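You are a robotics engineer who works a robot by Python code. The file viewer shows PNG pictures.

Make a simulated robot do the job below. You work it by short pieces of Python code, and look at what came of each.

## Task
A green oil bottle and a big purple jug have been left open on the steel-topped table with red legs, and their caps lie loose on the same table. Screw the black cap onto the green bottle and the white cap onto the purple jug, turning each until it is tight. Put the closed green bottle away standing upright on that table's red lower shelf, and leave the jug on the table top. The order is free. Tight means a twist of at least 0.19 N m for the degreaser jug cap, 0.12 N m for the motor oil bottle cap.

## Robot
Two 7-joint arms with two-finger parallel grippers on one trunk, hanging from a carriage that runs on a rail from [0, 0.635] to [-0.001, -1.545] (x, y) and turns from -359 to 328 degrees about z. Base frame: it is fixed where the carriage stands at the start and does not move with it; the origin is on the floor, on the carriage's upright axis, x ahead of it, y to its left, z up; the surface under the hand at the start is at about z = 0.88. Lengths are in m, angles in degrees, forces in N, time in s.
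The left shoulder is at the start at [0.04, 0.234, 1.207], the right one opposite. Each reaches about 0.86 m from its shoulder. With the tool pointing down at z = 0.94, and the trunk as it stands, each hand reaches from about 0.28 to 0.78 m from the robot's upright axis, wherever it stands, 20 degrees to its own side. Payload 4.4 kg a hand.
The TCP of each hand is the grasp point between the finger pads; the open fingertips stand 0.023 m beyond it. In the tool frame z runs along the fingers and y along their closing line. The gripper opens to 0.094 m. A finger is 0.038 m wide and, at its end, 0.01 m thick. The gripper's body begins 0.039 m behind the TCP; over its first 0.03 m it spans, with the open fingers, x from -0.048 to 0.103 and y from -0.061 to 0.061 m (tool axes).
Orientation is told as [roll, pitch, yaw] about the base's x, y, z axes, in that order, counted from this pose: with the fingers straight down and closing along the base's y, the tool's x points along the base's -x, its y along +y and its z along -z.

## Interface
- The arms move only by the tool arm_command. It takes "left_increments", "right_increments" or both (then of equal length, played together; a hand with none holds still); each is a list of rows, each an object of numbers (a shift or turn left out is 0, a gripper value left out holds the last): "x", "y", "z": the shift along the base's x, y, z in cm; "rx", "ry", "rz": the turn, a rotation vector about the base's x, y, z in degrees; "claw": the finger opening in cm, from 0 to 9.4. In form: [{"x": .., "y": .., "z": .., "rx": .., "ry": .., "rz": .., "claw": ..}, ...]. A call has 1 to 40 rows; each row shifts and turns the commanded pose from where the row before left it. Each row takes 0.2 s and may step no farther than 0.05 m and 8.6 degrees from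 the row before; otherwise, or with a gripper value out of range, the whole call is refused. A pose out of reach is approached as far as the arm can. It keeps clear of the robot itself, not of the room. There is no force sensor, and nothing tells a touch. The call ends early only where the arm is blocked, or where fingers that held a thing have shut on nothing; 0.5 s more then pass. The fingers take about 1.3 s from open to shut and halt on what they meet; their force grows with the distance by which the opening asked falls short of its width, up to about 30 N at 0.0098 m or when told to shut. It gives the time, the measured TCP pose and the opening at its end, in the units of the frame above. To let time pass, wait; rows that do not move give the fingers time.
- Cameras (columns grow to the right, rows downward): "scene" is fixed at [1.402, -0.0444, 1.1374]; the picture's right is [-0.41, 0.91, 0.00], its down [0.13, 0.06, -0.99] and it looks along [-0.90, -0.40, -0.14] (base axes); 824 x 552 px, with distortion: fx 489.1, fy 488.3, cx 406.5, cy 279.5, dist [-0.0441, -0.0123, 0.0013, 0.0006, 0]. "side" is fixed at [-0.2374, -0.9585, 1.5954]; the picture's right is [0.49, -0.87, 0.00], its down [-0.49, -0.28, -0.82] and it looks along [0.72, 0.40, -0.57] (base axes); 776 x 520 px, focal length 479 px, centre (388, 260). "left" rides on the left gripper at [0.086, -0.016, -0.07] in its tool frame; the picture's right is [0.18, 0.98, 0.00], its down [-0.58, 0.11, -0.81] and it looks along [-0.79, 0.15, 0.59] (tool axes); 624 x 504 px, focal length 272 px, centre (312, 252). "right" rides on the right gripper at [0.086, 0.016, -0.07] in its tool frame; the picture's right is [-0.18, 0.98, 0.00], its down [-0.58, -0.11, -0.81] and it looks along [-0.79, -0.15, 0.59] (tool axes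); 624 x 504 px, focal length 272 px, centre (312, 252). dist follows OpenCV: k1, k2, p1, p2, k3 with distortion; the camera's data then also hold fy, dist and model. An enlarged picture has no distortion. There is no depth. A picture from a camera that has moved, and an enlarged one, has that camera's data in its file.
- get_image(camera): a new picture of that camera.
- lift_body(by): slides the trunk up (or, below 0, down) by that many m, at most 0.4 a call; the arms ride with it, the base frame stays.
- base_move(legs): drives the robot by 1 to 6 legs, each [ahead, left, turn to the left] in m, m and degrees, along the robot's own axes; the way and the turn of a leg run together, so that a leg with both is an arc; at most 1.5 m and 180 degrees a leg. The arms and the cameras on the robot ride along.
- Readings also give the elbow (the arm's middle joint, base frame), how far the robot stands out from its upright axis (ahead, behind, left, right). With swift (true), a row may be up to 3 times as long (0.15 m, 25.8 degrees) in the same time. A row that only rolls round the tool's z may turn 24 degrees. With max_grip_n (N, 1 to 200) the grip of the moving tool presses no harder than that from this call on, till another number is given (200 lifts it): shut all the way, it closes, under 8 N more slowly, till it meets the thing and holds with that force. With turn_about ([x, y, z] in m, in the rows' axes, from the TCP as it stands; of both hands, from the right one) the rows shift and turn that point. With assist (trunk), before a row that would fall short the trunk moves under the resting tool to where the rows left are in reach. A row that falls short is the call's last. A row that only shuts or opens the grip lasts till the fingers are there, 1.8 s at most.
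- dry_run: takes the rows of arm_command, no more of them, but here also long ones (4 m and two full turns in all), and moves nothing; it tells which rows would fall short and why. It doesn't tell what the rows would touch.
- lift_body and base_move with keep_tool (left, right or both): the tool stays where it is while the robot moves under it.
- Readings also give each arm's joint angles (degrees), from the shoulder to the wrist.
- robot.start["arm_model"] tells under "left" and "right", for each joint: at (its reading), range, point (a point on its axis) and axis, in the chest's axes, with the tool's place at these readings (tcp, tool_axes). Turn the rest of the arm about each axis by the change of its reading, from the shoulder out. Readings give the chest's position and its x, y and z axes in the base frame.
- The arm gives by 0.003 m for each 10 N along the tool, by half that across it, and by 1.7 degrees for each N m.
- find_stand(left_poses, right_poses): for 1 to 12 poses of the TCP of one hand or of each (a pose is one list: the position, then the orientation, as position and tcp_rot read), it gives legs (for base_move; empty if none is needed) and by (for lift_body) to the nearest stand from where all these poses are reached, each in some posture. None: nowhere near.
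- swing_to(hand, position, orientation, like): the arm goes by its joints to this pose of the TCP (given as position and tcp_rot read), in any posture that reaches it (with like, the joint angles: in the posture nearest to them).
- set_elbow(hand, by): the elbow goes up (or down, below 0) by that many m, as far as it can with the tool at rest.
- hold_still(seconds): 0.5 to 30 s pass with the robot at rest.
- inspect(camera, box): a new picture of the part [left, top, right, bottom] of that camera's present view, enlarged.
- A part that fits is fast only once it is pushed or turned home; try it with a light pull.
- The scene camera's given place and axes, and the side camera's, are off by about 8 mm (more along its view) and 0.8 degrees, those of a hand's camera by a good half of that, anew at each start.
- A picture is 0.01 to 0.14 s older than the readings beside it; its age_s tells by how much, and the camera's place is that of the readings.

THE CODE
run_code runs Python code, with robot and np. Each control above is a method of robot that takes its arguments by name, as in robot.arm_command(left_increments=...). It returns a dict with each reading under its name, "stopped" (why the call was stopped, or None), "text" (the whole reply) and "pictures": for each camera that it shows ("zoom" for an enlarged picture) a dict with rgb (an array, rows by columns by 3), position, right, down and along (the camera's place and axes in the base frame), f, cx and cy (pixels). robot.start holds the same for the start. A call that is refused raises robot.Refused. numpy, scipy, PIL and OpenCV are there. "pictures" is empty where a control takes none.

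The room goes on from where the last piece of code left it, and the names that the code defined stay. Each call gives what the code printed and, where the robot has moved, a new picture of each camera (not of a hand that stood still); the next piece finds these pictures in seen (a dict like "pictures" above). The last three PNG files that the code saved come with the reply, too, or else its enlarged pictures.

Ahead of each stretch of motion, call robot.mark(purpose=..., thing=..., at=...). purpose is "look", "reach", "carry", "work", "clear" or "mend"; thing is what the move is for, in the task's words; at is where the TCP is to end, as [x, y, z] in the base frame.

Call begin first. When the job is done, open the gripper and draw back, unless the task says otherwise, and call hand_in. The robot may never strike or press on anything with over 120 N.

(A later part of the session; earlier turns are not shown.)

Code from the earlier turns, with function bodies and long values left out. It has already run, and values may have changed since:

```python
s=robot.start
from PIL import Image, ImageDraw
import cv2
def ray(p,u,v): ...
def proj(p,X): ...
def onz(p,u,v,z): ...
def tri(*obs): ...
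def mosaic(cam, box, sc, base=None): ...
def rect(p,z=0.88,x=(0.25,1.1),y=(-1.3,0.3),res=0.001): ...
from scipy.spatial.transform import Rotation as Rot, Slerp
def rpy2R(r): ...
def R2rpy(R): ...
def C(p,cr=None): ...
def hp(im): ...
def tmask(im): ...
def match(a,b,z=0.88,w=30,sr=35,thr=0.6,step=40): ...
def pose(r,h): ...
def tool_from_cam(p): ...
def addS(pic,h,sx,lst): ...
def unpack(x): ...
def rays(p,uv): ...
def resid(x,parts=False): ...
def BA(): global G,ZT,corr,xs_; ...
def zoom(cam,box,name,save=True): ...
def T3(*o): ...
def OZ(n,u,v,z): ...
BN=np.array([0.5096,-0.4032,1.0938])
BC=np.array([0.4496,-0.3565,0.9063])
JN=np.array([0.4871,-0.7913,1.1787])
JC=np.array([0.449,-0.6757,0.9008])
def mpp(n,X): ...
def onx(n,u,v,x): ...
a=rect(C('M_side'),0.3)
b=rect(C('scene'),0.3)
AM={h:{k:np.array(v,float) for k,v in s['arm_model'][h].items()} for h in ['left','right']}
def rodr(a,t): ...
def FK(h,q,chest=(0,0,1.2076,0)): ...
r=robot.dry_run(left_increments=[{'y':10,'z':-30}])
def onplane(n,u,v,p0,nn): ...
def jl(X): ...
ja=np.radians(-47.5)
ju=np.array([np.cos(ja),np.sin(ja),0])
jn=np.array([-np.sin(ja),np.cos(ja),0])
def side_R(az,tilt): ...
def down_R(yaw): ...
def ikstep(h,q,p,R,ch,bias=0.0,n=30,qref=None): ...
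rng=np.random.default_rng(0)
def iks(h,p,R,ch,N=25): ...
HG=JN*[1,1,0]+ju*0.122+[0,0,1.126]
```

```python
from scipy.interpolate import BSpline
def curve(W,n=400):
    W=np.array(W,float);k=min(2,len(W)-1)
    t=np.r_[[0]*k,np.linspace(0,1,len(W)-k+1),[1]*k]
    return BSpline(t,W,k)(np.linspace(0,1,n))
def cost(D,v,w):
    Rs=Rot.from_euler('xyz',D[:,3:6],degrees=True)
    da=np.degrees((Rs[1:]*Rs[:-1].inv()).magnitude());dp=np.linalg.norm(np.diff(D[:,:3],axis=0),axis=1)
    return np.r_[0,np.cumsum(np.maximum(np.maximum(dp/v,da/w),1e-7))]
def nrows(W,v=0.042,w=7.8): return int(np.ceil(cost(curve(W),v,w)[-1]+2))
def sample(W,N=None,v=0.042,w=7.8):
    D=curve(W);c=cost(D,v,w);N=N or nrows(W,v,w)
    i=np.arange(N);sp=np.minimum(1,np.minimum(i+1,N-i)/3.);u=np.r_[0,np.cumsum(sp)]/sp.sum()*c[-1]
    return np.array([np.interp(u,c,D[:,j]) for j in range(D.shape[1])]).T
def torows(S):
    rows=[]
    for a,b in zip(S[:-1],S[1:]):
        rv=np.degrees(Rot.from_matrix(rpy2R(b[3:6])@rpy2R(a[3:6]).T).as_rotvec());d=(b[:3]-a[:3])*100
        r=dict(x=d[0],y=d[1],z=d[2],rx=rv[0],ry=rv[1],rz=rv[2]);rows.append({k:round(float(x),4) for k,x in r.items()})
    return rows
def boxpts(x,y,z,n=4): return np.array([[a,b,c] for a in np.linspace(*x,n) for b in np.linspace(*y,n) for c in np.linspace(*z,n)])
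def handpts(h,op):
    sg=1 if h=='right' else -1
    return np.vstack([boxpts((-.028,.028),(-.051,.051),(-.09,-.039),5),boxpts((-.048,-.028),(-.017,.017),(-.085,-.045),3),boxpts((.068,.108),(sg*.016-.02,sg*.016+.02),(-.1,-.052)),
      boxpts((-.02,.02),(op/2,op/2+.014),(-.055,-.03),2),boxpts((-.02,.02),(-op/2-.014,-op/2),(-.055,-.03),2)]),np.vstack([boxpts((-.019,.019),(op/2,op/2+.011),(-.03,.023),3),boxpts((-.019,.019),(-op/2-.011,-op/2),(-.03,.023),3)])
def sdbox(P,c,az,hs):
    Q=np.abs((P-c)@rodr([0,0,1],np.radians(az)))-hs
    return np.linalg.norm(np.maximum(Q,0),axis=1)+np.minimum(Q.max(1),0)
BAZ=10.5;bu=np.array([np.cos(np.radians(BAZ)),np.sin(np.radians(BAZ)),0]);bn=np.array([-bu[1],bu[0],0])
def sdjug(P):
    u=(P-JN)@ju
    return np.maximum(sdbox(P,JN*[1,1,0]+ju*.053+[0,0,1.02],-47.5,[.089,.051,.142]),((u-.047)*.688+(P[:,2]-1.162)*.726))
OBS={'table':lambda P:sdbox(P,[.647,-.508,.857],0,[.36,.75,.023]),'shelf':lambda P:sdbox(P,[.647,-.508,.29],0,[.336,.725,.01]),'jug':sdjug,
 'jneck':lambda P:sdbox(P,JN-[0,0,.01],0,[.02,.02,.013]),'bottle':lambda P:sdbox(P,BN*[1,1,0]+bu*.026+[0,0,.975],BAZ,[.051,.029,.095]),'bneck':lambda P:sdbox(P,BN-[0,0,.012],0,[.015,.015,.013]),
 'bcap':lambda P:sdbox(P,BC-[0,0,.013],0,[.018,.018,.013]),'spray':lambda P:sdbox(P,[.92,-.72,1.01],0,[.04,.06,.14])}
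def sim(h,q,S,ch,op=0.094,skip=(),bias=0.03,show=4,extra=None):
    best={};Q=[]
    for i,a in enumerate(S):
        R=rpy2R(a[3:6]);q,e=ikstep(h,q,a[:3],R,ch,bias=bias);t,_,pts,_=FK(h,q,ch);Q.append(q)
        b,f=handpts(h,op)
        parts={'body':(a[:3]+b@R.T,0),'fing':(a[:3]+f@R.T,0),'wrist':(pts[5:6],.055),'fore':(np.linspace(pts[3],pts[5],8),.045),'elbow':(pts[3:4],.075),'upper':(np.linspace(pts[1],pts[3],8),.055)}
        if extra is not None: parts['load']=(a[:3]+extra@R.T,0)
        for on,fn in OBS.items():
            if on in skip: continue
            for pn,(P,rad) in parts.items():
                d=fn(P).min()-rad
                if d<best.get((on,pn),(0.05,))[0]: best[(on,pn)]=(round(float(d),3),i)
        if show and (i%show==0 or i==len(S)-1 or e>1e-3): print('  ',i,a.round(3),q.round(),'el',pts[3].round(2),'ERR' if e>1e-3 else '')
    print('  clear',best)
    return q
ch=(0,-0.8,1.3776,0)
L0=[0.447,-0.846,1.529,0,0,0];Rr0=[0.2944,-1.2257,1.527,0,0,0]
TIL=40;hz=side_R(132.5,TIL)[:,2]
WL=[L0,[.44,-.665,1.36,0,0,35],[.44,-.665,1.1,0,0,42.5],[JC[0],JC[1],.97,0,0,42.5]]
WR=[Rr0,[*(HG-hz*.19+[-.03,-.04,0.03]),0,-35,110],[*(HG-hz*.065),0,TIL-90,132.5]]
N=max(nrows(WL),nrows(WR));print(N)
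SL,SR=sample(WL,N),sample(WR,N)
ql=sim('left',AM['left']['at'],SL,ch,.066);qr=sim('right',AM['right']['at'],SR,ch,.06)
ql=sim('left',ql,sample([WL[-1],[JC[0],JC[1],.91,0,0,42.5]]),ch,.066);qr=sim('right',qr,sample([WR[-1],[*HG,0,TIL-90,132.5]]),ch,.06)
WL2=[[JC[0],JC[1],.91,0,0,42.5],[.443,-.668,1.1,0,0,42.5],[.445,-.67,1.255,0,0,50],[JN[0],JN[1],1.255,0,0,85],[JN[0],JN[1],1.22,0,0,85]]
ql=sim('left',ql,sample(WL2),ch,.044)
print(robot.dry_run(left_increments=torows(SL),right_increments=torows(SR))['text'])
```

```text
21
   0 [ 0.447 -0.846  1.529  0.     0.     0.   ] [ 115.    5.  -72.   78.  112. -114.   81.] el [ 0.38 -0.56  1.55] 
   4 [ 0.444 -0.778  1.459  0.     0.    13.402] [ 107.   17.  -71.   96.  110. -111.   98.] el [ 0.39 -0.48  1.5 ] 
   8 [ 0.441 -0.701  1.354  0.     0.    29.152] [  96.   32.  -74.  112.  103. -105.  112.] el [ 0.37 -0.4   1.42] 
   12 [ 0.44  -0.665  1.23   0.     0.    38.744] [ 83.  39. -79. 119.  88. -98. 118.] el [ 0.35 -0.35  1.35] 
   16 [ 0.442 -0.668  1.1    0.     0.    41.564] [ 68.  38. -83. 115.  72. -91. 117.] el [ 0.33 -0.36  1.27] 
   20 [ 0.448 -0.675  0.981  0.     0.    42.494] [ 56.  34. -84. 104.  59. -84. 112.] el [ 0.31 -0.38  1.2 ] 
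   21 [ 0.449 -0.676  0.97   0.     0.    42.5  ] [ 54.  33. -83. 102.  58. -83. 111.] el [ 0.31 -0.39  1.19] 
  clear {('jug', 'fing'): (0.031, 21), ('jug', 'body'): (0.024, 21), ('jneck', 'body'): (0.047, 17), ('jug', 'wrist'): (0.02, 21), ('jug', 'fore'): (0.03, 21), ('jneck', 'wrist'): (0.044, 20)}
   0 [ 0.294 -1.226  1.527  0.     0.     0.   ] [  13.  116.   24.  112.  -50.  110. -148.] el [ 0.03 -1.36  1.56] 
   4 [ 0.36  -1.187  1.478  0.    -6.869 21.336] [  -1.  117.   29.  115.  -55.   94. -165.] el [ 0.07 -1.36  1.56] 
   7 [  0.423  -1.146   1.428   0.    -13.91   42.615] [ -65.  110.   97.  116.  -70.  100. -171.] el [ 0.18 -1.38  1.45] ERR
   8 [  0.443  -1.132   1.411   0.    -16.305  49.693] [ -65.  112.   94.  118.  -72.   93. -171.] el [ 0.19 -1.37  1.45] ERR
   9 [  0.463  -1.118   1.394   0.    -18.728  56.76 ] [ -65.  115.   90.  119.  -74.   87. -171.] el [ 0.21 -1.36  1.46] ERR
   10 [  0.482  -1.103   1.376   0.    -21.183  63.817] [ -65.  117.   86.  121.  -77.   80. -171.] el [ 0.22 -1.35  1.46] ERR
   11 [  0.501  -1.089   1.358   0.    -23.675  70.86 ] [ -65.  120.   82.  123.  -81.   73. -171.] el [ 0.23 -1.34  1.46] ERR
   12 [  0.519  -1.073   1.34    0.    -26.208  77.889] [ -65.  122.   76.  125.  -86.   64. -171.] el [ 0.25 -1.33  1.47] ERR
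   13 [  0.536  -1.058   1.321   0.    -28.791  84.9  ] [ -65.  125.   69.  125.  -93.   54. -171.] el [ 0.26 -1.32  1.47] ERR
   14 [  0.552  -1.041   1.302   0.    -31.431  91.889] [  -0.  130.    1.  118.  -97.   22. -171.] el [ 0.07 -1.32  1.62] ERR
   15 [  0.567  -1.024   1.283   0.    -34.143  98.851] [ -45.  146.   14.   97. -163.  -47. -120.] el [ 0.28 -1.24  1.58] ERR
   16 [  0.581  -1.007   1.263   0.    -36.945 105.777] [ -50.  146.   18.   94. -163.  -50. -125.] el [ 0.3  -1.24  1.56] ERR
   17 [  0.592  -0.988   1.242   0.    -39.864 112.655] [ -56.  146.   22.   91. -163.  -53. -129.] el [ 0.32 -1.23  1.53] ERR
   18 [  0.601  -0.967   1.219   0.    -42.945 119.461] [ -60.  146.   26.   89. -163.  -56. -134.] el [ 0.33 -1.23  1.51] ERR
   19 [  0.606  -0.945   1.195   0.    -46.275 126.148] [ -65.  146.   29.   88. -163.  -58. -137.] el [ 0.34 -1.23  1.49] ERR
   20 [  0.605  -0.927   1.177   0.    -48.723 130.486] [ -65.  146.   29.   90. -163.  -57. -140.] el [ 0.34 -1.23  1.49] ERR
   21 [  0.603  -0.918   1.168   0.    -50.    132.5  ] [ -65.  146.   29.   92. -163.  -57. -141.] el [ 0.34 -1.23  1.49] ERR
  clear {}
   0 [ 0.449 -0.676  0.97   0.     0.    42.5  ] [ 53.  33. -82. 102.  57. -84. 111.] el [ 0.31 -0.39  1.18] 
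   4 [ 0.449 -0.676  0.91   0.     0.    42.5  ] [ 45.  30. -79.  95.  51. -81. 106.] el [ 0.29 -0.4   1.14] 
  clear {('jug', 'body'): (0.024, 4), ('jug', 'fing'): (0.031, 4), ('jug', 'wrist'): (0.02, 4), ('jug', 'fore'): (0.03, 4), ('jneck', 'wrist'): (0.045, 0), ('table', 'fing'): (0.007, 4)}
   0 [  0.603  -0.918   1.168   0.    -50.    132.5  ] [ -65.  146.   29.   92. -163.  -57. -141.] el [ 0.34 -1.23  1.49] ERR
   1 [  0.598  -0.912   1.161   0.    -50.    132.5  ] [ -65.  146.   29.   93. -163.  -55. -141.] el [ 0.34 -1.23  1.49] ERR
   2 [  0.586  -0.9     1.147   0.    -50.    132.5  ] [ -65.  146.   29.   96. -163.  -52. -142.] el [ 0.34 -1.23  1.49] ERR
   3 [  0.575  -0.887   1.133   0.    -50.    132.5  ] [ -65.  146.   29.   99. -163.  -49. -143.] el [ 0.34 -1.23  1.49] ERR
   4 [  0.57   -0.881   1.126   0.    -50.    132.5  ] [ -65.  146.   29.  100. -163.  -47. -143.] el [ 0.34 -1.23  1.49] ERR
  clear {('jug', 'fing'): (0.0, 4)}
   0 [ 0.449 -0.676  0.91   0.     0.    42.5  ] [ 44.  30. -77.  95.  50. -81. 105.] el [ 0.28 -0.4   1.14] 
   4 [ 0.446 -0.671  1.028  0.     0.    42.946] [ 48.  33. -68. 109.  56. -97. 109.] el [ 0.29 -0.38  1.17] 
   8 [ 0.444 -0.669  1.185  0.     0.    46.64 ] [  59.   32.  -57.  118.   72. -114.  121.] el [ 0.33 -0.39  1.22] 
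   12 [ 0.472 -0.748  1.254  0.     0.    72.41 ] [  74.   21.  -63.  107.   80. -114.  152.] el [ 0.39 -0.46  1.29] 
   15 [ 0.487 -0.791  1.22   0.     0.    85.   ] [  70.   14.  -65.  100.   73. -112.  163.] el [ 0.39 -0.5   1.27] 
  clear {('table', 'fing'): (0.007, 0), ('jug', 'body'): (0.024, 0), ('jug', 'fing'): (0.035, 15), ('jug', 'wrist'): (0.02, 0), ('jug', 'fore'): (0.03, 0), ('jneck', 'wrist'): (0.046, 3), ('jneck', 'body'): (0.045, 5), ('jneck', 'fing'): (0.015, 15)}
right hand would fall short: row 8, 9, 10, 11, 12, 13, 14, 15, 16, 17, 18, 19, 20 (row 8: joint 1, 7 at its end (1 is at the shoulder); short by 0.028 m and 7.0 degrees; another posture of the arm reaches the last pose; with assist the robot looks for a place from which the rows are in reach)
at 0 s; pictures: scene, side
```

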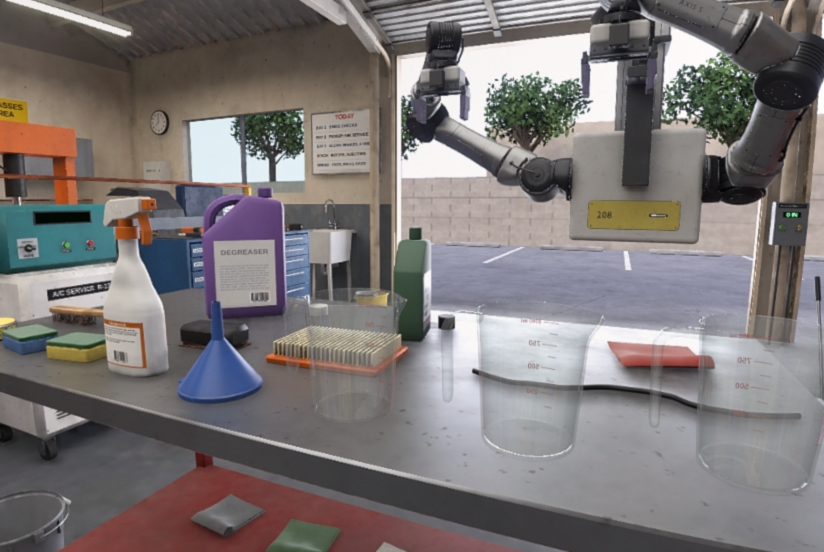

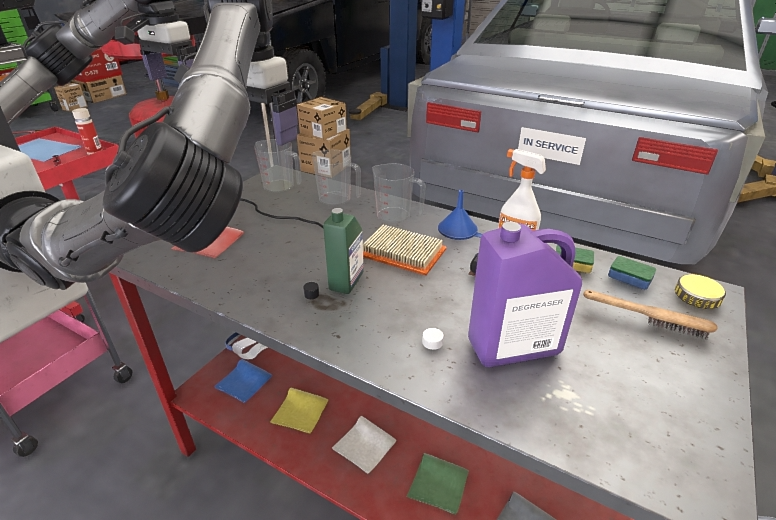

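```python
WR=[Rr0,[.5,-1.13,1.42,0,-5,-110],[*(HG-hz*.17+[-.01,-.02,0.02]),0,-40,-210],[*(HG-hz*.065),0,TIL-90,-227.5]]
N=max(nrows(WL),nrows(WR));print(N)
SL,SR=sample(WL,N),sample(WR,N)
qr=sim('right',AM['right']['at'],SR,ch,.06)
S2=sample([WR[-1],[*HG,0,TIL-90,-227.5]]);qr=sim('right',qr,S2,ch,.06)
print(robot.dry_run(left_increments=torows(SL),right_increments=torows(SR))['text'])
WR3=[S2[-1],[*(HG-hz*.10+[0,0,.02]),0,TIL-90,-227.5],[.56,-.95,1.33,0,-60,-270],[.44,-.88,1.33,0,-75,-325]]
S3=sample(WR3);qr3=sim('right',qr,S3,ch,.06)
ch2=(0,-0.43,1.3776,0);sh=np.array([0,.37,0,0,0,0])
BG=BN*[1,1,0]+bu*0.004+[0,0,1.015]
WR4=[S3[-1]+sh,[*(BG-bu*.13+[0,0,.03]),0,-90,BAZ-360],[*(BG-bu*.07),0,-90,BAZ-360],[*BG,0,-90,BAZ-360]]
S4=sample(WR4);qr4=sim('right',qr3,S4,ch2,.09)
load=(boxpts((-.029,.073),(-.029,.029),(-.135,.08))[:,[2,1,0]])*[-1,1,1]
WR5=[S4[-1],[.5,-.53,1.025,0,-90,BAZ-360],[.5,-.54,1.06,0,-90,BAZ-360],[.16,-.58,1.06,0,-90,-360],[.16,-.58,.8,0,-90,-360]]
S5=sample(WR5);qr5=sim('right',qr4,S5,ch2,.057,skip=('bottle','bneck'),extra=load)
ch3=(0,-0.43,1.3776-.35,0)
S6=sample([S5[-1]-[0,0,.35,0,0,0],[.38,-.582,.45,0,-90,-360]]);qr6=sim('right',qr5,S6,ch3,.057,skip=('bottle','bneck'),extra=load)
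```

```text
.317    0.     -26.682 -171.783] [-65. 146.  61.  76. -55. 102.  27.] el [ 0.34 -1.22  1.5 ] ERR
   25 [   0.599   -1.036    1.304    0.     -29.279 -178.914] [-65. 146.  59.  76. -50. 100.  34.] el [ 0.34 -1.22  1.5 ] ERR
   26 [   0.606   -1.024    1.29     0.     -31.928 -186.026] [-65. 146.  57.  76. -45.  97.  39.] el [ 0.34 -1.22  1.5 ] ERR
   27 [   0.613   -1.012    1.275    0.     -34.642 -193.114] [-65. 146.  54.  77. -40.  93.  45.] el [ 0.34 -1.22  1.5 ] ERR
   28 [   0.617   -0.998    1.258    0.     -37.434 -200.171] [-65. 146.  52.  77. -35.  89.  50.] el [ 0.34 -1.22  1.5 ] ERR
   29 [   0.62    -0.982    1.24     0.     -40.328 -207.187] [-65. 146.  49.  79. -30.  84.  55.] el [ 0.34 -1.22  1.5 ] ERR
   30 [   0.619   -0.964    1.22     0.     -43.357 -214.145] [-65. 146.  46.  81. -24.  78.  58.] el [ 0.34 -1.22  1.49] ERR
   31 [   0.614   -0.943    1.196    0.     -46.582 -221.015] [-65. 146.  44.  84. -18.  71.  61.] el [ 0.34 -1.23  1.49] ERR
   32 [   0.608   -0.927    1.177    0.     -48.885 -225.492] [-65. 146.  42.  87. -14.  65.  63.] el [ 0.34 -1.23  1.49] ERR
   33 [   0.603   -0.918    1.168    0.     -50.    -227.5  ] [-65. 146.  41.  89. -12.  63.  63.] el [ 0.34 -1.23  1.49] ERR
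  clear {}
   0 [   0.603   -0.918    1.168    0.     -50.    -227.5  ] [-65. 146.  41.  89. -12.  63.  63.] el [ 0.34 -1.23  1.49] ERR
   1 [   0.598   -0.912    1.161    0.     -50.    -227.5  ] [-65. 146.  41.  90. -12.  61.  63.] el [ 0.34 -1.23  1.49] ERR
   2 [   0.586   -0.9      1.147    0.     -50.    -227.5  ] [-65. 146.  40.  93. -12.  58.  63.] el [ 0.34 -1.23  1.49] ERR
   3 [   0.575   -0.887    1.133    0.     -50.    -227.5  ] [-65. 146.  40.  96. -12.  55.  63.] el [ 0.34 -1.23  1.49] ERR
   4 [   0.57    -0.881    1.126    0.     -50.    -227.5  ] [-65. 146.  39.  97. -12.  54.  63.] el [ 0.34 -1.23  1.49] ERR
  clear {('jug', 'fing'): (0.0, 4)}
right hand would fall short: row 23, 24, 25, 26, 27, 28, 29, 30, 31, 32 (row 23: joint 1, 2 at its end (1 is at the shoulder); short by 0.018 m and 7.0 degrees; another posture of the arm reaches the last pose; with assist the robot looks for a place from which the rows are in reach)
   0 [   0.57    -0.881    1.126    0.     -50.    -227.5  ] [-65. 146.  39.  97. -12.  54.  63.] el [ 0.34 -1.23  1.49] ERR
   1 [   0.576   -0.888    1.136    0.     -50.019 -227.579] [-65. 146.  40.  95. -12.  56.  63.] el [ 0.34 -1.23  1.49] ERR
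   2 [   0.586   -0.901    1.157    0.     -50.183 -228.278] [-65. 146.  41.  92. -12.  59.  64.] el [ 0.34 -1.23  1.49] ERR
   3 [   0.598   -0.919    1.192    0.     -50.857 -231.142] [-65. 146.  42.  88. -10.  63.  66.] el [ 0.34 -1.23  1.49] ERR
   4 [   0.602   -0.935    1.229    0.     -52.277 -237.176] [-65. 146.  44.  84.  -7.  66.  70.] el [ 0.34 -1.23  1.49] ERR
   5 [   0.596   -0.942    1.257    0.     -54.008 -244.535] [-65. 146.  45.  82.  -4.  65.  74.] el [ 0.34 -1.23  1.49] ERR
   6 [   0.586   -0.944    1.278    0.     -55.749 -251.892] [-65. 146.  46.  82.  -1.  63.  78.] el [ 0.34 -1.23  1.49] ERR
   8 [   0.56    -0.94     1.303    0.     -59.417 -266.561] [-60. 142.  43.  92.   6.  48.  82.] el [ 0.32 -1.25  1.51] 
   12 [   0.502   -0.914    1.325    0.     -67.106 -295.808] [-55. 131.  48. 122.  21.   2.  81.] el [ 0.27 -1.3   1.51] 
   16 [   0.445   -0.883    1.33     0.     -74.337 -322.569] [-65. 134.  61. 143.   7. -52. 103.] el [ 0.3  -1.29  1.48] 
   17 [   0.44   -0.88    1.33    0.    -75.   -325.  ] [-65. 136.  61. 143.   7. -56. 105.] el [ 0.31 -1.28  1.49] ERR
  clear {('jug', 'fing'): (0.0, 0)}
   0 [   0.44   -0.51    1.33    0.    -75.   -325.  ] [-65. 136.  61. 143.   7. -56. 105.] el [ 0.31 -0.91  1.49] ERR
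   1 [   0.438   -0.506    1.318    0.     -75.632 -326.032] [-65. 138.  58. 143.   3. -59. 109.] el [ 0.32 -0.89  1.49] ERR
   2 [   0.433   -0.499    1.294    0.     -76.895 -328.095] [-65. 145.  51. 143.  -4. -66. 117.] el [ 0.34 -0.86  1.5 ] ERR
   3 [   0.427   -0.489    1.258    0.     -78.784 -331.181] [-65. 146.  45. 143. -10. -69. 123.] el [ 0.34 -0.86  1.49] ERR
   4 [   0.421   -0.478    1.222    0.     -80.667 -334.256] [-65. 146.  41. 143. -15. -70. 126.] el [ 0.34 -0.86  1.49] ERR
   5 [   0.415   -0.467    1.185    0.     -82.541 -337.316] [-65. 146.  37. 143. -18. -71. 129.] el [ 0.34 -0.86  1.49] ERR
   6 [   0.41    -0.457    1.149    0.     -84.401 -340.356] [-65. 146.  34. 143. -20. -72. 131.] el [ 0.34 -0.86  1.49] ERR
   7 [   0.407   -0.446    1.113    0.     -86.241 -343.361] [-65. 146.  31. 143. -21. -73. 132.] el [ 0.34 -0.86  1.49] ERR
   8 [   0.405   -0.435    1.076    0.     -88.04  -346.298] [-65. 146.  29. 143. -22. -74. 134.] el [ 0.34 -0.86  1.49] ERR
   9 [   0.408   -0.424    1.04     0.     -89.69  -348.994] [-65. 146.  28. 142. -22. -73. 135.] el [ 0.34 -0.86  1.49] ERR
   10 [   0.439   -0.416    1.022    0.     -90.    -349.5  ] [-65. 146.  28. 139. -21. -70. 136.] el [ 0.34 -0.86  1.49] ERR
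   11 [   0.476   -0.409    1.016    0.     -90.    -349.5  ] [-65. 146.  30. 135. -20. -66. 136.] el [ 0.34 -0.86  1.49] ERR
   12 [   0.501   -0.405    1.015    0.     -90.    -349.5  ] [-65. 146.  31. 133. -19. -64. 136.] el [ 0.34 -0.86  1.49] ERR
   13 [   0.514   -0.402    1.015    0.     -90.    -349.5  ] [-65. 146.  31. 132. -19. -63. 136.] el [ 0.34 -0.86  1.49] ERR
  clear {('table', 'body'): (0.027, 13), ('bottle', 'fing'): (0.016, 13), ('bottle', 'body'): (0.01, 13), ('bneck', 'fing'): (0.043, 11), ('bcap', 'body'): (0.002, 13), ('bneck', 'body'): (0.025, 13)}
   0 [   0.514   -0.402    1.015    0.     -90.    -349.5  ] [-65. 146.  31. 132. -19. -63. 136.] el [ 0.34 -0.86  1.49] ERR
   1 [   0.512   -0.416    1.016    0.     -90.    -349.5  ] [-65. 146.  30. 132. -20. -64. 137.] el [ 0.34 -0.86  1.49] ERR
   2 [   0.509   -0.444    1.019    0.     -90.    -349.5  ] [-65. 146.  28. 132. -22. -65. 139.] el [ 0.34 -0.86  1.49] ERR
   3 [   0.505   -0.485    1.024    0.     -90.    -349.5  ] [-65. 146.  24. 132. -24. -68. 141.] el [ 0.34 -0.86  1.49] ERR
   4 [   0.501   -0.525    1.034    0.     -90.    -349.5  ] [-65. 146.  21. 131. -26. -71. 143.] el [ 0.34 -0.86  1.49] ERR
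   5 [   0.476   -0.541    1.053    0.     -90.    -350.246] [-65. 146.  20. 134. -27. -76. 143.] el [ 0.34 -0.86  1.48] ERR
   6 [   0.435   -0.547    1.057    0.     -90.    -351.512] [-65. 146.  18. 139. -27. -81. 142.] el [ 0.34 -0.87  1.48] ERR
   7 [   0.394   -0.552    1.059    0.     -90.    -352.788] [-65. 146.  15. 143. -29. -86. 142.] el [ 0.34 -0.87  1.48] ERR
   8 [   0.352   -0.557    1.06     0.     -90.    -354.066] [-65. 146.  11. 143. -32. -87. 144.] el [ 0.34 -0.87  1.48] ERR
   9 [   0.311   -0.562    1.059    0.     -90.    -355.343] [-65. 146.   7. 143. -36. -88. 146.] el [ 0.34 -0.87  1.48] ERR
   10 [   0.27    -0.567    1.05     0.     -90.    -356.589] [-65. 146.   2. 143. -40. -88. 149.] el [ 0.34 -0.87  1.48] ERR
   11 [   0.234   -0.571    1.03     0.     -90.    -357.704] [-65. 123.   5. 143. -78. -94. 108.] el [ 0.24 -0.98  1.44] ERR
   12 [   0.206   -0.575    1.       0.     -90.    -358.581] [-65. 112.   1. 143. -90. -94.  87.] el [ 0.18 -1.01  1.41] ERR
   16 [   0.161   -0.58     0.842    0.     -90.    -359.963] [ -26.   26.  -56.   89. -115.  -70.  129.] el [-0.1  -0.81  1.06] 
   18 [   0.16   -0.58    0.8     0.    -90.   -360.  ] [ -22.   23.  -59.   78. -115.  -74.  134.] el [-0.08 -0.79  1.04] 
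  clear {('table', 'body'): (0.027, 0), ('table', 'load'): (-0.0, 0), ('bcap', 'body'): (0.002, 0), ('bcap', 'load'): (0.013, 0)}
   0 [   0.16   -0.58    0.45    0.    -90.   -360.  ] [ -21.   23.  -60.   78. -114.  -75.  134.] el [-0.07 -0.79  0.69] 
   4 [   0.27    -0.581    0.45     0.     -90.    -360.   ] [ -10.   23.  -60.   77. -106.  -67.  132.] el [-0.01 -0.79  0.68] 
   8 [   0.38    -0.582    0.45     0.     -90.    -360.   ] [   1.   21.  -60.   70. -100.  -61.  133.] el [ 0.06 -0.77  0.67] 
  clear {('shelf', 'load'): (0.015, 8), ('shelf', 'body'): (0.042, 7)}
at 0 s; pictures: scene, side
```

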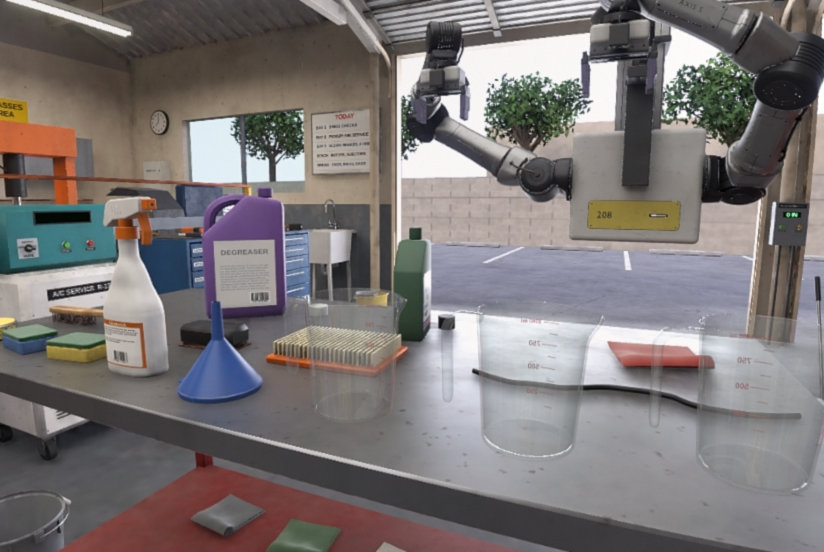

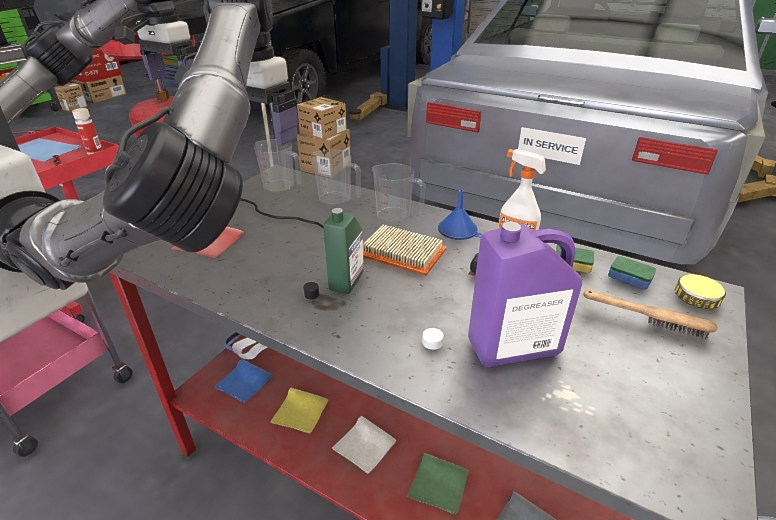

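```python
HZ=1.4276;ch=(0,-0.8,HZ,0)
RS=np.array([.58,-.97,1.30,0,-50,132.5])
qs,e=ikstep('right',[80,25,-92,60,-45,85,80],RS[:3],rpy2R(RS[3:]),ch,n=60);print(qs,e)
for u in np.linspace(0,1,9):
    q=AM['right']['at']*(1-u)+qs*u;t,R,pts,_=FK('right',q,ch);print(t.round(3),R[:,2].round(2),pts[3].round(2))
WR=[RS,[*(HG-hz*.10),0,-50,132.5],[*(HG-hz*.06),0,-50,132.5]]
qr=sim('right',qs,sample(WR),ch,.06,bias=0.01)
S2=sample([WR[-1],[*HG,0,-50,132.5]]);qr=sim('right',qr,S2,ch,.06,bias=0.01)
for bias in (0,0.04):
    print('BIAS',bias)
    WR3=[S2[-1],[*(HG-hz*.085),0,-50,132.5],[.56,-1.05,1.15,0,-80,100],[.40,-1.03,1.07,0,-90,50],[.34,-.92,1.05,0,-90,20]]
    S3=sample(WR3);qr3=sim('right',qr,S3,ch,.06,bias=bias)
    ch2=(0,-0.47,HZ,0);sh=np.array([0,.33,0,0,0,0])
    BG=BN*[1,1,0]+bu*0.004+[0,0,1.025]
    WR4=[S3[-1]+sh,[*(BG-bu*.12),0,-90,BAZ],[*(BG-bu*.07),0,-90,BAZ],[*BG,0,-90,BAZ]]
    S4=sample(WR4);qr4=sim('right',qr3,S4,ch2,.09,bias=bias,show=5)
    load=(boxpts((-.029,.073),(-.029,.029),(-.145,.07))[:,[2,1,0]])*[-1,1,1]
    WR5=[S4[-1],[.5,-.55,1.035,0,-90,BAZ],[.5,-.56,1.07,0,-90,BAZ],[.16,-.58,1.07,0,-90,5],[.16,-.58,.85,0,-90,5]]
    S5=sample(WR5);qr5=sim('right',qr4,S5,ch2,.057,skip=('bottle','bneck'),extra=load,bias=bias)
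    ch3=(0,-0.47,HZ-.38,0)
    S6=sample([S5[-1]-[0,0,.38,0,0,0],[.38,-.582,.46,0,-90,5]]);qr6=sim('right',qr5,S6,ch3,.057,skip=('bottle','bneck'),extra=load,bias=bias,show=8)
```

```text
[ 87.9853  32.5209 -90.3038  64.8949 -41.5695  96.4515  81.9574] 6.354286566366883e-07
[ 0.294 -1.226  1.578] [-0.  0. -1.] [ 0.03 -1.36  1.61]
[ 0.31  -1.276  1.534] [ 0.    0.28 -0.96] [ 0.03 -1.39  1.54]
[ 0.34  -1.3    1.477] [-0.01  0.52 -0.86] [ 0.05 -1.41  1.47]
[ 0.384 -1.292  1.418] [-0.07  0.69 -0.72] [ 0.09 -1.41  1.41]
[ 0.435 -1.254  1.368] [-0.16  0.79 -0.6 ] [ 0.15 -1.39  1.37]
[ 0.486 -1.192  1.331] [-0.27  0.81 -0.52] [ 0.21 -1.36  1.35]
[ 0.528 -1.115  1.31 ] [-0.38  0.78 -0.5 ] [ 0.27 -1.32  1.35]
[ 0.558 -1.038  1.3  ] [-0.47  0.69 -0.54] [ 0.33 -1.27  1.38]
[ 0.58 -0.97  1.3 ] [-0.52  0.56 -0.64] [ 0.37 -1.21  1.42]
   0 [  0.58  -0.97   1.3    0.   -50.   132.5 ] [ 88.  33. -90.  65. -42.  96.  82.] el [ 0.37 -1.21  1.42] 
   4 [  0.607  -0.934   1.196   0.    -50.    132.5  ] [ 80.  22. -92.  49. -46.  94.  72.] el [ 0.39 -1.14  1.36] 
   6 [  0.601  -0.915   1.165   0.    -50.    132.5  ] [ 77.  20. -92.  49. -47.  91.  71.] el [ 0.39 -1.13  1.35] 
  clear {}
   0 [  0.601  -0.915   1.165   0.    -50.    132.5  ] [ 77.  20. -92.  48. -47.  92.  71.] el [ 0.39 -1.13  1.34] 
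   4 [  0.57   -0.881   1.126   0.    -50.    132.5  ] [ 73.  21. -93.  56. -48.  84.  75.] el [ 0.39 -1.14  1.32] 
  clear {('jug', 'fing'): (0.0, 4)}
BIAS 0
   0 [  0.57   -0.881   1.126   0.    -50.    132.5  ] [ 73.  21. -93.  56. -48.  84.  75.] el [ 0.39 -1.14  1.32] 
   4 [  0.593  -0.971   1.168   0.    -60.704 120.904] [ 73.  30. -87.  53. -39.  89.  75.] el [ 0.37 -1.19  1.33] 
   8 [  0.541  -1.035   1.141   0.    -78.43   95.828] [ 57.  49. -78.  74. -23.  68.  75.] el [ 0.27 -1.3   1.29] 
   12 [  0.453  -1.033   1.097   0.    -86.589  66.148] [ 26.  61. -62. 101.  -1.  32.  51.] el [ 0.14 -1.35  1.25] 
   16 [  0.373  -0.971   1.062   0.    -89.654  35.435] [-18.  35. -24. 118.  10.   5.  11.] el [-0.03 -1.24  1.12] 
   19 [  0.34  -0.92   1.05   0.   -90.    20.  ] [-30.  10. -18. 119.   0.   2.  -1.] el [-0.12 -1.09  1.09] 
  clear {('jug', 'fing'): (0.0, 0)}
   0 [  0.34  -0.59   1.05   0.   -90.    20.  ] [-30.  10. -18. 119.   0.   2.  -1.] el [-0.12 -0.76  1.09] 
   5 [  0.401  -0.439   1.028   0.    -90.     11.488] [-23. -21. -18.  99. -12.   8. -14.] el [-0.07 -0.56  1.1 ] 
   9 [  0.514  -0.402   1.025   0.    -90.     10.5  ] [ -2. -22. -18.  80.  41.  11. -62.] el [ 0.06 -0.56  1.08] 
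  clear {('table', 'body'): (0.037, 9), ('bottle', 'fing'): (0.016, 9), ('bottle', 'body'): (0.01, 9), ('bneck', 'fing'): (0.037, 7), ('bcap', 'body'): (0.011, 9), ('bneck', 'body'): (0.024, 9)}
   0 [  0.514  -0.402   1.025   0.    -90.     10.5  ] [ -2. -22. -18.  80.  41.  11. -62.] el [ 0.06 -0.56  1.08] 
   4 [  0.503  -0.523   1.039   0.    -90.     10.5  ] [ -8. -13. -11.  96.  45.  -2. -60.] el [ 0.02 -0.61  1.06] 
   8 [  0.378  -0.567   1.07    0.    -90.      8.525] [-28. -11. -12. 118.  45.  -4. -60.] el [-0.11 -0.63  1.09] 
   12 [  0.223  -0.576   1.036   0.    -90.      6.021] [-46.   8. -26. 120.  44.  26. -55.] el [-0.21 -0.74  1.15] 
   16 [  0.162  -0.58    0.891   0.    -90.      5.026] [-37.  12. -35.  88.  37.  53. -39.] el [-0.16 -0.77  1.12] 
   18 [  0.16  -0.58   0.85   0.   -90.     5.  ] [-32.  10. -36.  76.  36.  58. -34.] el [-0.14 -0.75  1.1 ] 
  clear {('table', 'body'): (0.037, 0), ('table', 'load'): (-0.0, 0), ('bcap', 'body'): (0.011, 0), ('bcap', 'load'): (0.013, 0)}
   0 [  0.16  -0.58   0.47   0.   -90.     5.  ] [-32.  10. -36.  76.  36.  58. -34.] el [-0.14 -0.75  0.72] 
   8 [  0.38   -0.582   0.46    0.    -90.      5.   ] [ -9.   6. -31.  65.  41.  43. -32.] el [ 0.01 -0.73  0.67] 
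  clear {('shelf', 'load'): (0.015, 8)}
BIAS 0.04
   0 [  0.57   -0.881   1.126   0.    -50.    132.5  ] [ 73.  21. -93.  56. -48.  84.  75.] el [ 0.39 -1.14  1.32] 
   4 [  0.593  -0.971   1.168   0.    -60.704 120.904] [ 72.  30. -86.  53. -39.  89.  75.] el [ 0.37 -1.19  1.33] 
   8 [  0.541  -1.035   1.141   0.    -78.43   95.828] [ 55.  49. -75.  74. -24.  68.  76.] el [ 0.27 -1.3   1.28] 
   12 [  0.453  -1.033   1.097   0.    -86.589  66.148] [ 24.  60. -59. 101.  -4.  32.  53.] el [ 0.14 -1.35  1.24] 
   16 [  0.373  -0.971   1.062   0.    -89.654  35.435] [-18.  35. -24. 118.   6.   5.  15.] el [-0.03 -1.24  1.12] 
   19 [  0.34  -0.92   1.05   0.   -90.    20.  ] [-30.   9. -18. 119.  -3.   2.   3.] el [-0.12 -1.09  1.09] 
  clear {('jug', 'fing'): (0.0, 0)}
   0 [  0.34  -0.59   1.05   0.   -90.    20.  ] [-30.   9. -18. 119.  -3.   2.   2.] el [-0.12 -0.76  1.09] 
   5 [  0.401  -0.439   1.028   0.    -90.     11.488] [-23. -22. -18.  99. -15.   8. -12.] el [-0.07 -0.56  1.1 ] 
   9 [  0.514  -0.402   1.025   0.    -90.     10.5  ] [ -2. -22. -18.  80.  41.  11. -63.] el [ 0.06 -0.56  1.08] 
  clear {('table', 'body'): (0.037, 9), ('bottle', 'fing'): (0.016, 9), ('bottle', 'body'): (0.01, 9), ('bneck', 'fing'): (0.037, 7), ('bcap', 'body'): (0.011, 9), ('bneck', 'body'): (0.024, 9)}
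   0 [  0.514  -0.402   1.025   0.    -90.     10.5  ] [ -2. -22. -18.  80.  41.  11. -62.] el [ 0.06 -0.56  1.08] 
   4 [  0.503  -0.523   1.039   0.    -90.     10.5  ] [ -8. -13. -11.  96.  38.  -2. -53.] el [ 0.02 -0.61  1.06] 
   8 [  0.378  -0.567   1.07    0.    -90.      8.525] [-28. -10. -13. 118.  31.  -3. -45.] el [-0.11 -0.64  1.09] 
   12 [  0.223  -0.576   1.036   0.    -90.      6.021] [-49.   1. -21. 120.  25.  21. -38.] el [-0.22 -0.7   1.16] 
   16 [  0.162  -0.58    0.891   0.    -90.      5.026] [-41.   5. -24.  88.  21.  48. -27.] el [-0.19 -0.72  1.13] 
   18 [  0.16  -0.58   0.85   0.   -90.     5.  ] [-37.   3. -24.  76.  20.  54. -24.] el [-0.16 -0.71  1.11] 
  clear {('table', 'body'): (0.037, 0), ('table', 'load'): (-0.0, 0), ('bcap', 'body'): (0.011, 0), ('bcap', 'load'): (0.013, 0)}
   0 [  0.16  -0.58   0.47   0.   -90.     5.  ] [-37.   3. -24.  76.  20.  54. -24.] el [-0.16 -0.71  0.73] 
   8 [  0.38   -0.582   0.46    0.    -90.      5.   ] [-12.  -1. -18.  65.  20.  39. -21.] el [-0.01 -0.69  0.68] 
  clear {('shelf', 'load'): (0.015, 8)}
at 0 s; pictures: none, as the robot has not moved
```

```python
def show(r):
    global last
    last=r
    print('stopped:',r['stopped'],'t',r.get('t'))
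    for h in ('left','right'): print(h,r[h+'_position'],r[h+'_tcp_rot'],r[h+'_opening'],r[h+'_joint angles'],'el',r[h+'_elbow'])
    print(r['robot x, y, heading'],r['chest position'])
robot.mark(purpose='reach',thing='purple jug and white cap',at=[0.58,-0.97,1.30])
show(robot.lift_body(by=0.22))
r=robot.base_move(legs=[[0,-0.8,0]]);show(r);print(r['text'])
if not r['stopped']:
    robot.mark(purpose='reach',thing='purple jug handle',at=[0.58,-0.97,1.30])
    show(robot.swing_to(hand='right',position=RS[:3].tolist(),orientation=RS[3:].tolist(),like=qs.tolist()))
```

```text
stopped: None t 3.3
left [0.4474, -0.0463, 1.5772] [-0.1, 0.1, 0.1] 0.0938 [114.3, 4.9, -69.8, 77.8, 111.2, -115.2, 82.2] el [0.3799, 0.2383, 1.5888]
right [0.2934, -0.4252, 1.5756] [0.0, 0.0, 0.1] 0.094 [12.5, 116.3, 23.7, 111.9, -49.6, 110.4, -147.8] el [0.0298, -0.5666, 1.6075]
[0.0003, -0.0015, -0.0] [0.0006, 0.0001, 1.427]
stopped: None t 7.8
left [0.446, -0.8401, 1.5785] [0.0, 0.0, 0.3] 0.0938 [114.4, 4.8, -69.8, 77.7, 111.2, -115.3, 82.2] el [0.3789, -0.5596, 1.5912]
right [0.296, -1.2213, 1.5775] [0.1, -0.1, 0.3] 0.094 [12.5, 116.4, 23.7, 111.9, -49.6, 110.4, -147.8] el [0.0315, -1.3591, 1.605]
[-0.0042, -0.7966, 0.4] [-0.0014, -0.7972, 1.4269]
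t: 7.8
left_position: [0.446, -0.8401, 1.5785]
left_tcp_rot: [0.0, 0.0, 0.3]
left_opening: 0.0938
left_joint angles: [114.4, 4.8, -69.8, 77.7, 111.2, -115.3, 82.2]
left_elbow: [0.3789, -0.5596, 1.5912]
right_position: [0.296, -1.2213, 1.5775]
right_tcp_rot: [0.1, -0.1, 0.3]
right_opening: 0.094
right_joint angles: [12.5, 116.4, 23.7, 111.9, -49.6, 110.4, -147.8]
right_elbow: [0.0315, -1.3591, 1.605]
trunk travel left (down, up): [-0.564, 0.206]
robot x, y, heading: [-0.0042, -0.7966, 0.4]
stands out: [0.494, 0.094, 0.312, 0.647]
chest position: [-0.0014, -0.7972, 1.4269]
chest axes: [[1.0, 0.0042, -0.0002], [-0.0042, 1.0, -0.0001], [0.0002, 0.0001, 1.0]]
stopped: None t 13.0
left [0.4459, -0.8405, 1.5784] [0.0, 0.0, 0.3] 0.0938 [115.0, 4.6, -69.8, 76.9, 111.5, -115.6, 81.8] el [0.3755, -0.5607, 1.5873]
right [0.5803, -0.9706, 1.2997] [0.4, -49.9, 132.3] 0.094 [89.2, 33.1, -91.4, 65.0, -40.6, 96.7, 81.9] el [0.371, -1.2064, 1.4162]
[-0.0042, -0.797, 0.4] [-0.0015, -0.7968, 1.4216]
at 13 s; pictures: scene, right, left, side
```

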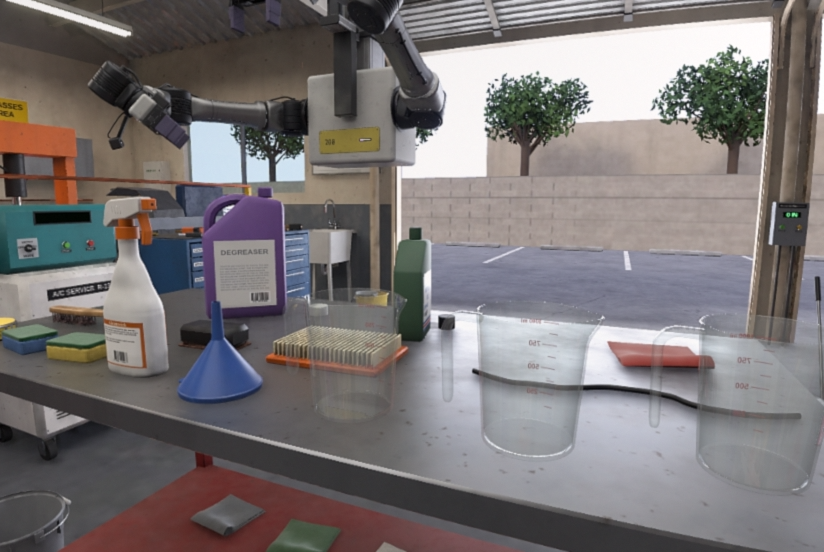

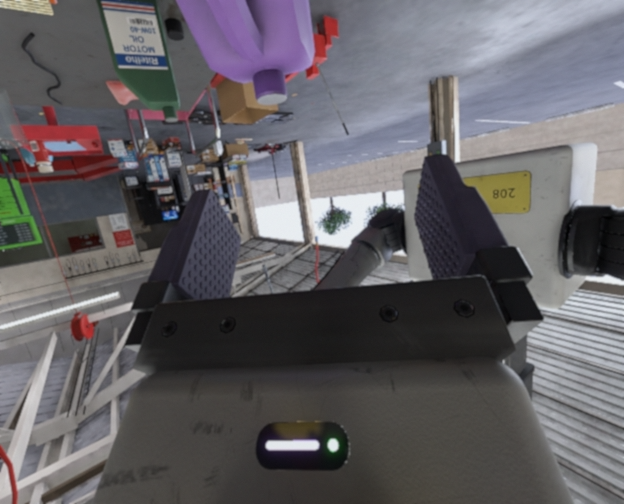

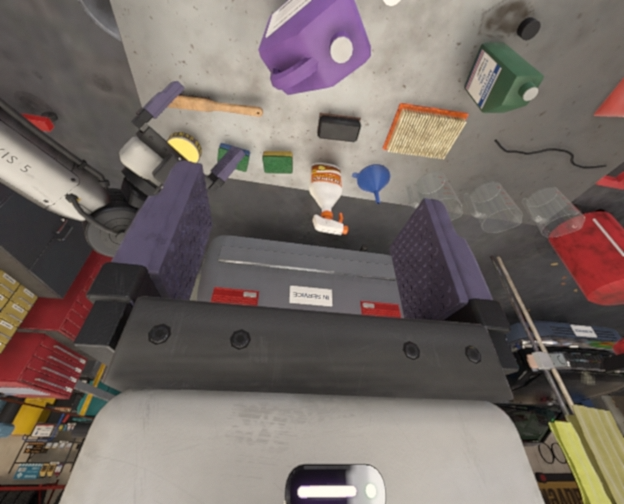

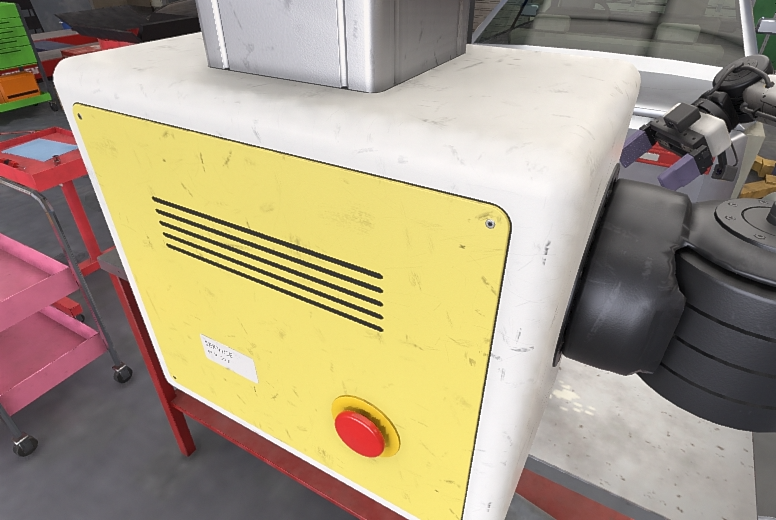

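```python
def circ(c,r,n=48): a=np.linspace(0,2*np.pi,n); return np.array(c)+np.c_[r*np.cos(a),r*np.sin(a),0*a]
def overlay(n,curves,out=None,col=(255,0,0)):
    p=C(n);im=p['rgb'].copy()
    for cv in curves:
        for u,v in proj(p,cv)-.5:
            if abs(u)<5000 and abs(v)<5000: cv2.circle(im,(int(u*16),int(v*16)),20,col,-1,cv2.LINE_AA,4)
    Image.fromarray(im).save((out or n)+'.png');return im
def JP(u,n,z): return JN*[1,1,0]+ju*u+jn*n+[0,0,z]
hl=np.array([JP(u,0,z) for u,z in [(0.0487,1.1626),(.074,1.1637),(.0963,1.158),(.1156,1.146),(.1307,1.129),(.1386,1.109),(.14,1.075)]])
zoom('left',[250,0,410,110],'l1',False);overlay('l1',[circ(JN,.016),hl,circ(JC,.022)])
zoom('right',[170,0,330,120],'r1',False);overlay('r1',[circ(JN,.016),hl,circ(BN,.012)])
zoom('left',[450,10,570,120],'l2',False);overlay('l2',[circ(BN,.012),circ(BC,.018)]);
```

```text
at 13 s; pictures: l1.png, r1.png, l2.png
```

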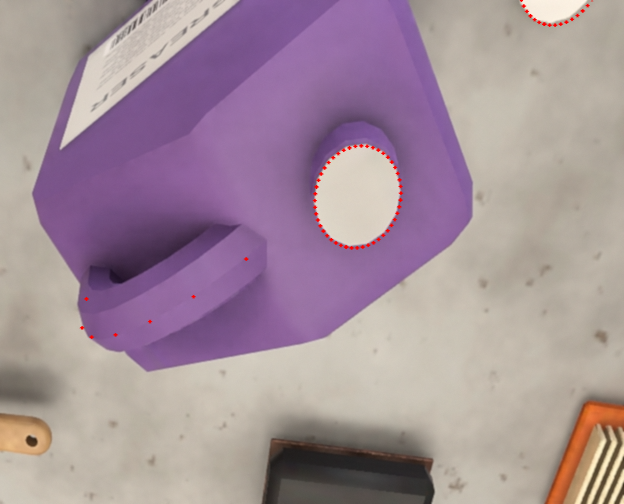

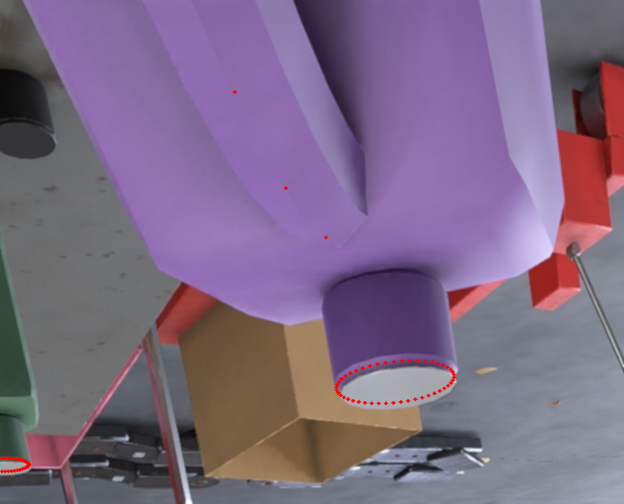

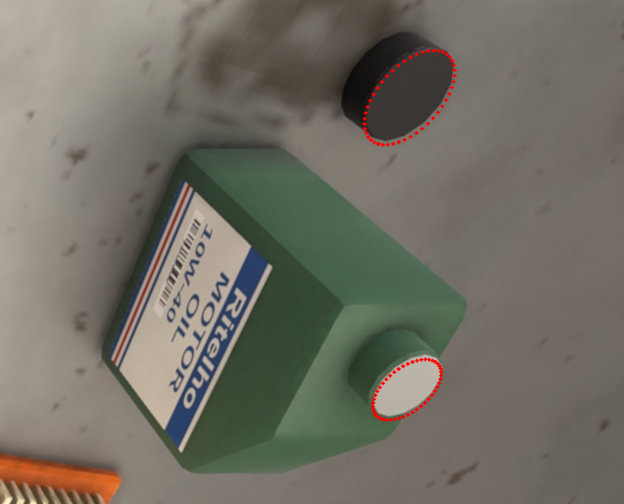

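```python
CMD={'left':np.array([0.446,-0.8403,1.5785,0,0,0.3]),'right':RS.copy()}
def plan(left=None,right=None,v=0.042,w=7.8,claw={}):
    W={h:[CMD[h]]+[np.array(a,float) for a in x] for h,x in (('left',left),('right',right)) if x is not None}
    N=max(nrows(x,v,w) for x in W.values());S={h:sample(x,N,v,w) for h,x in W.items()}
    kw={}
    for h in S:
        rows=torows(S[h])
        if h in claw:
            c=claw[h]; i,c=c if isinstance(c,tuple) else (0,c); rows[i]['claw']=c
        kw[h+'_increments']=rows
    return S,kw
def go(left=None,right=None,v=0.042,w=7.8,claw={},check=True,**k):
    S,kw=plan(left,right,v,w,claw)
    if check:
        t=robot.dry_run(**kw)['text']
        if 'every row is in reach' not in t or 'short' in t: print('DRY',t); raise RuntimeError('dry run')
    r=robot.arm_command(**kw,**k);show(r)
    for h in S:
        CMD[h]=S[h][-1].copy();print(h,'err',err(r,h))
    if r['stopped']: print(r['text']); raise RuntimeError('stopped')
    return r
def err(r,h):
    p,R=pose(r,h);return ((p-CMD[h][:3])*1000).round(1),np.degrees(Rot.from_matrix(R@rpy2R(CMD[h][3:]).T).as_rotvec()).round(2)
robot.mark(purpose='reach',thing='white cap (left hand) and purple jug handle (right hand)',at=[JC[0],JC[1],0.91])
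r=go(left=[[.44,-.665,1.38,0,0,35],[.44,-.665,1.1,0,0,42.5],[JC[0]-.002,JC[1]+.002,.99,0,0,42.5]],right=[[*(HG-hz*.10),0,-50,132.5],[*(HG-hz*.055),0,-50,132.5]],claw={'left':6.6,'right':5.6})
print(r['pictures'].keys())
zoom('left',[200,40,400,200],'l1',False);overlay('l1',[circ(JC,.022)])
zoom('right',[200,60,460,280],'r1',False);overlay('r1',[circ(JN,.016),hl])
zoom('scene',[130,130,400,330],'c1');
```

```text
stopped: None t 17.1
left [0.4443, -0.6755, 0.99] [0.0, 0.0, 42.5] 0.0662 [72.4, 29.7, -111.9, 99.7, 67.7, -63.7, 120.5] el [0.3581, -0.4016, 1.3076]
right [0.5972, -0.9132, 1.1603] [0.4, -49.9, 132.4] 0.0558 [77.8, 21.1, -93.8, 50.0, -45.3, 90.8, 71.7] el [0.3928, -1.1333, 1.3439]
[-0.0042, -0.797, 0.4] [-0.0007, -0.7962, 1.4203]
left err (array([-2.7, -1.8,  0. ]), array([0., 0., 0.]))
right err (array([-0.8, -0.9, -1.1]), array([-0.25,  0.12,  0.21]))
dict_keys([])
at 17 s; pictures: scene, right, left, side, l1.png, r1.png, c1.png
```

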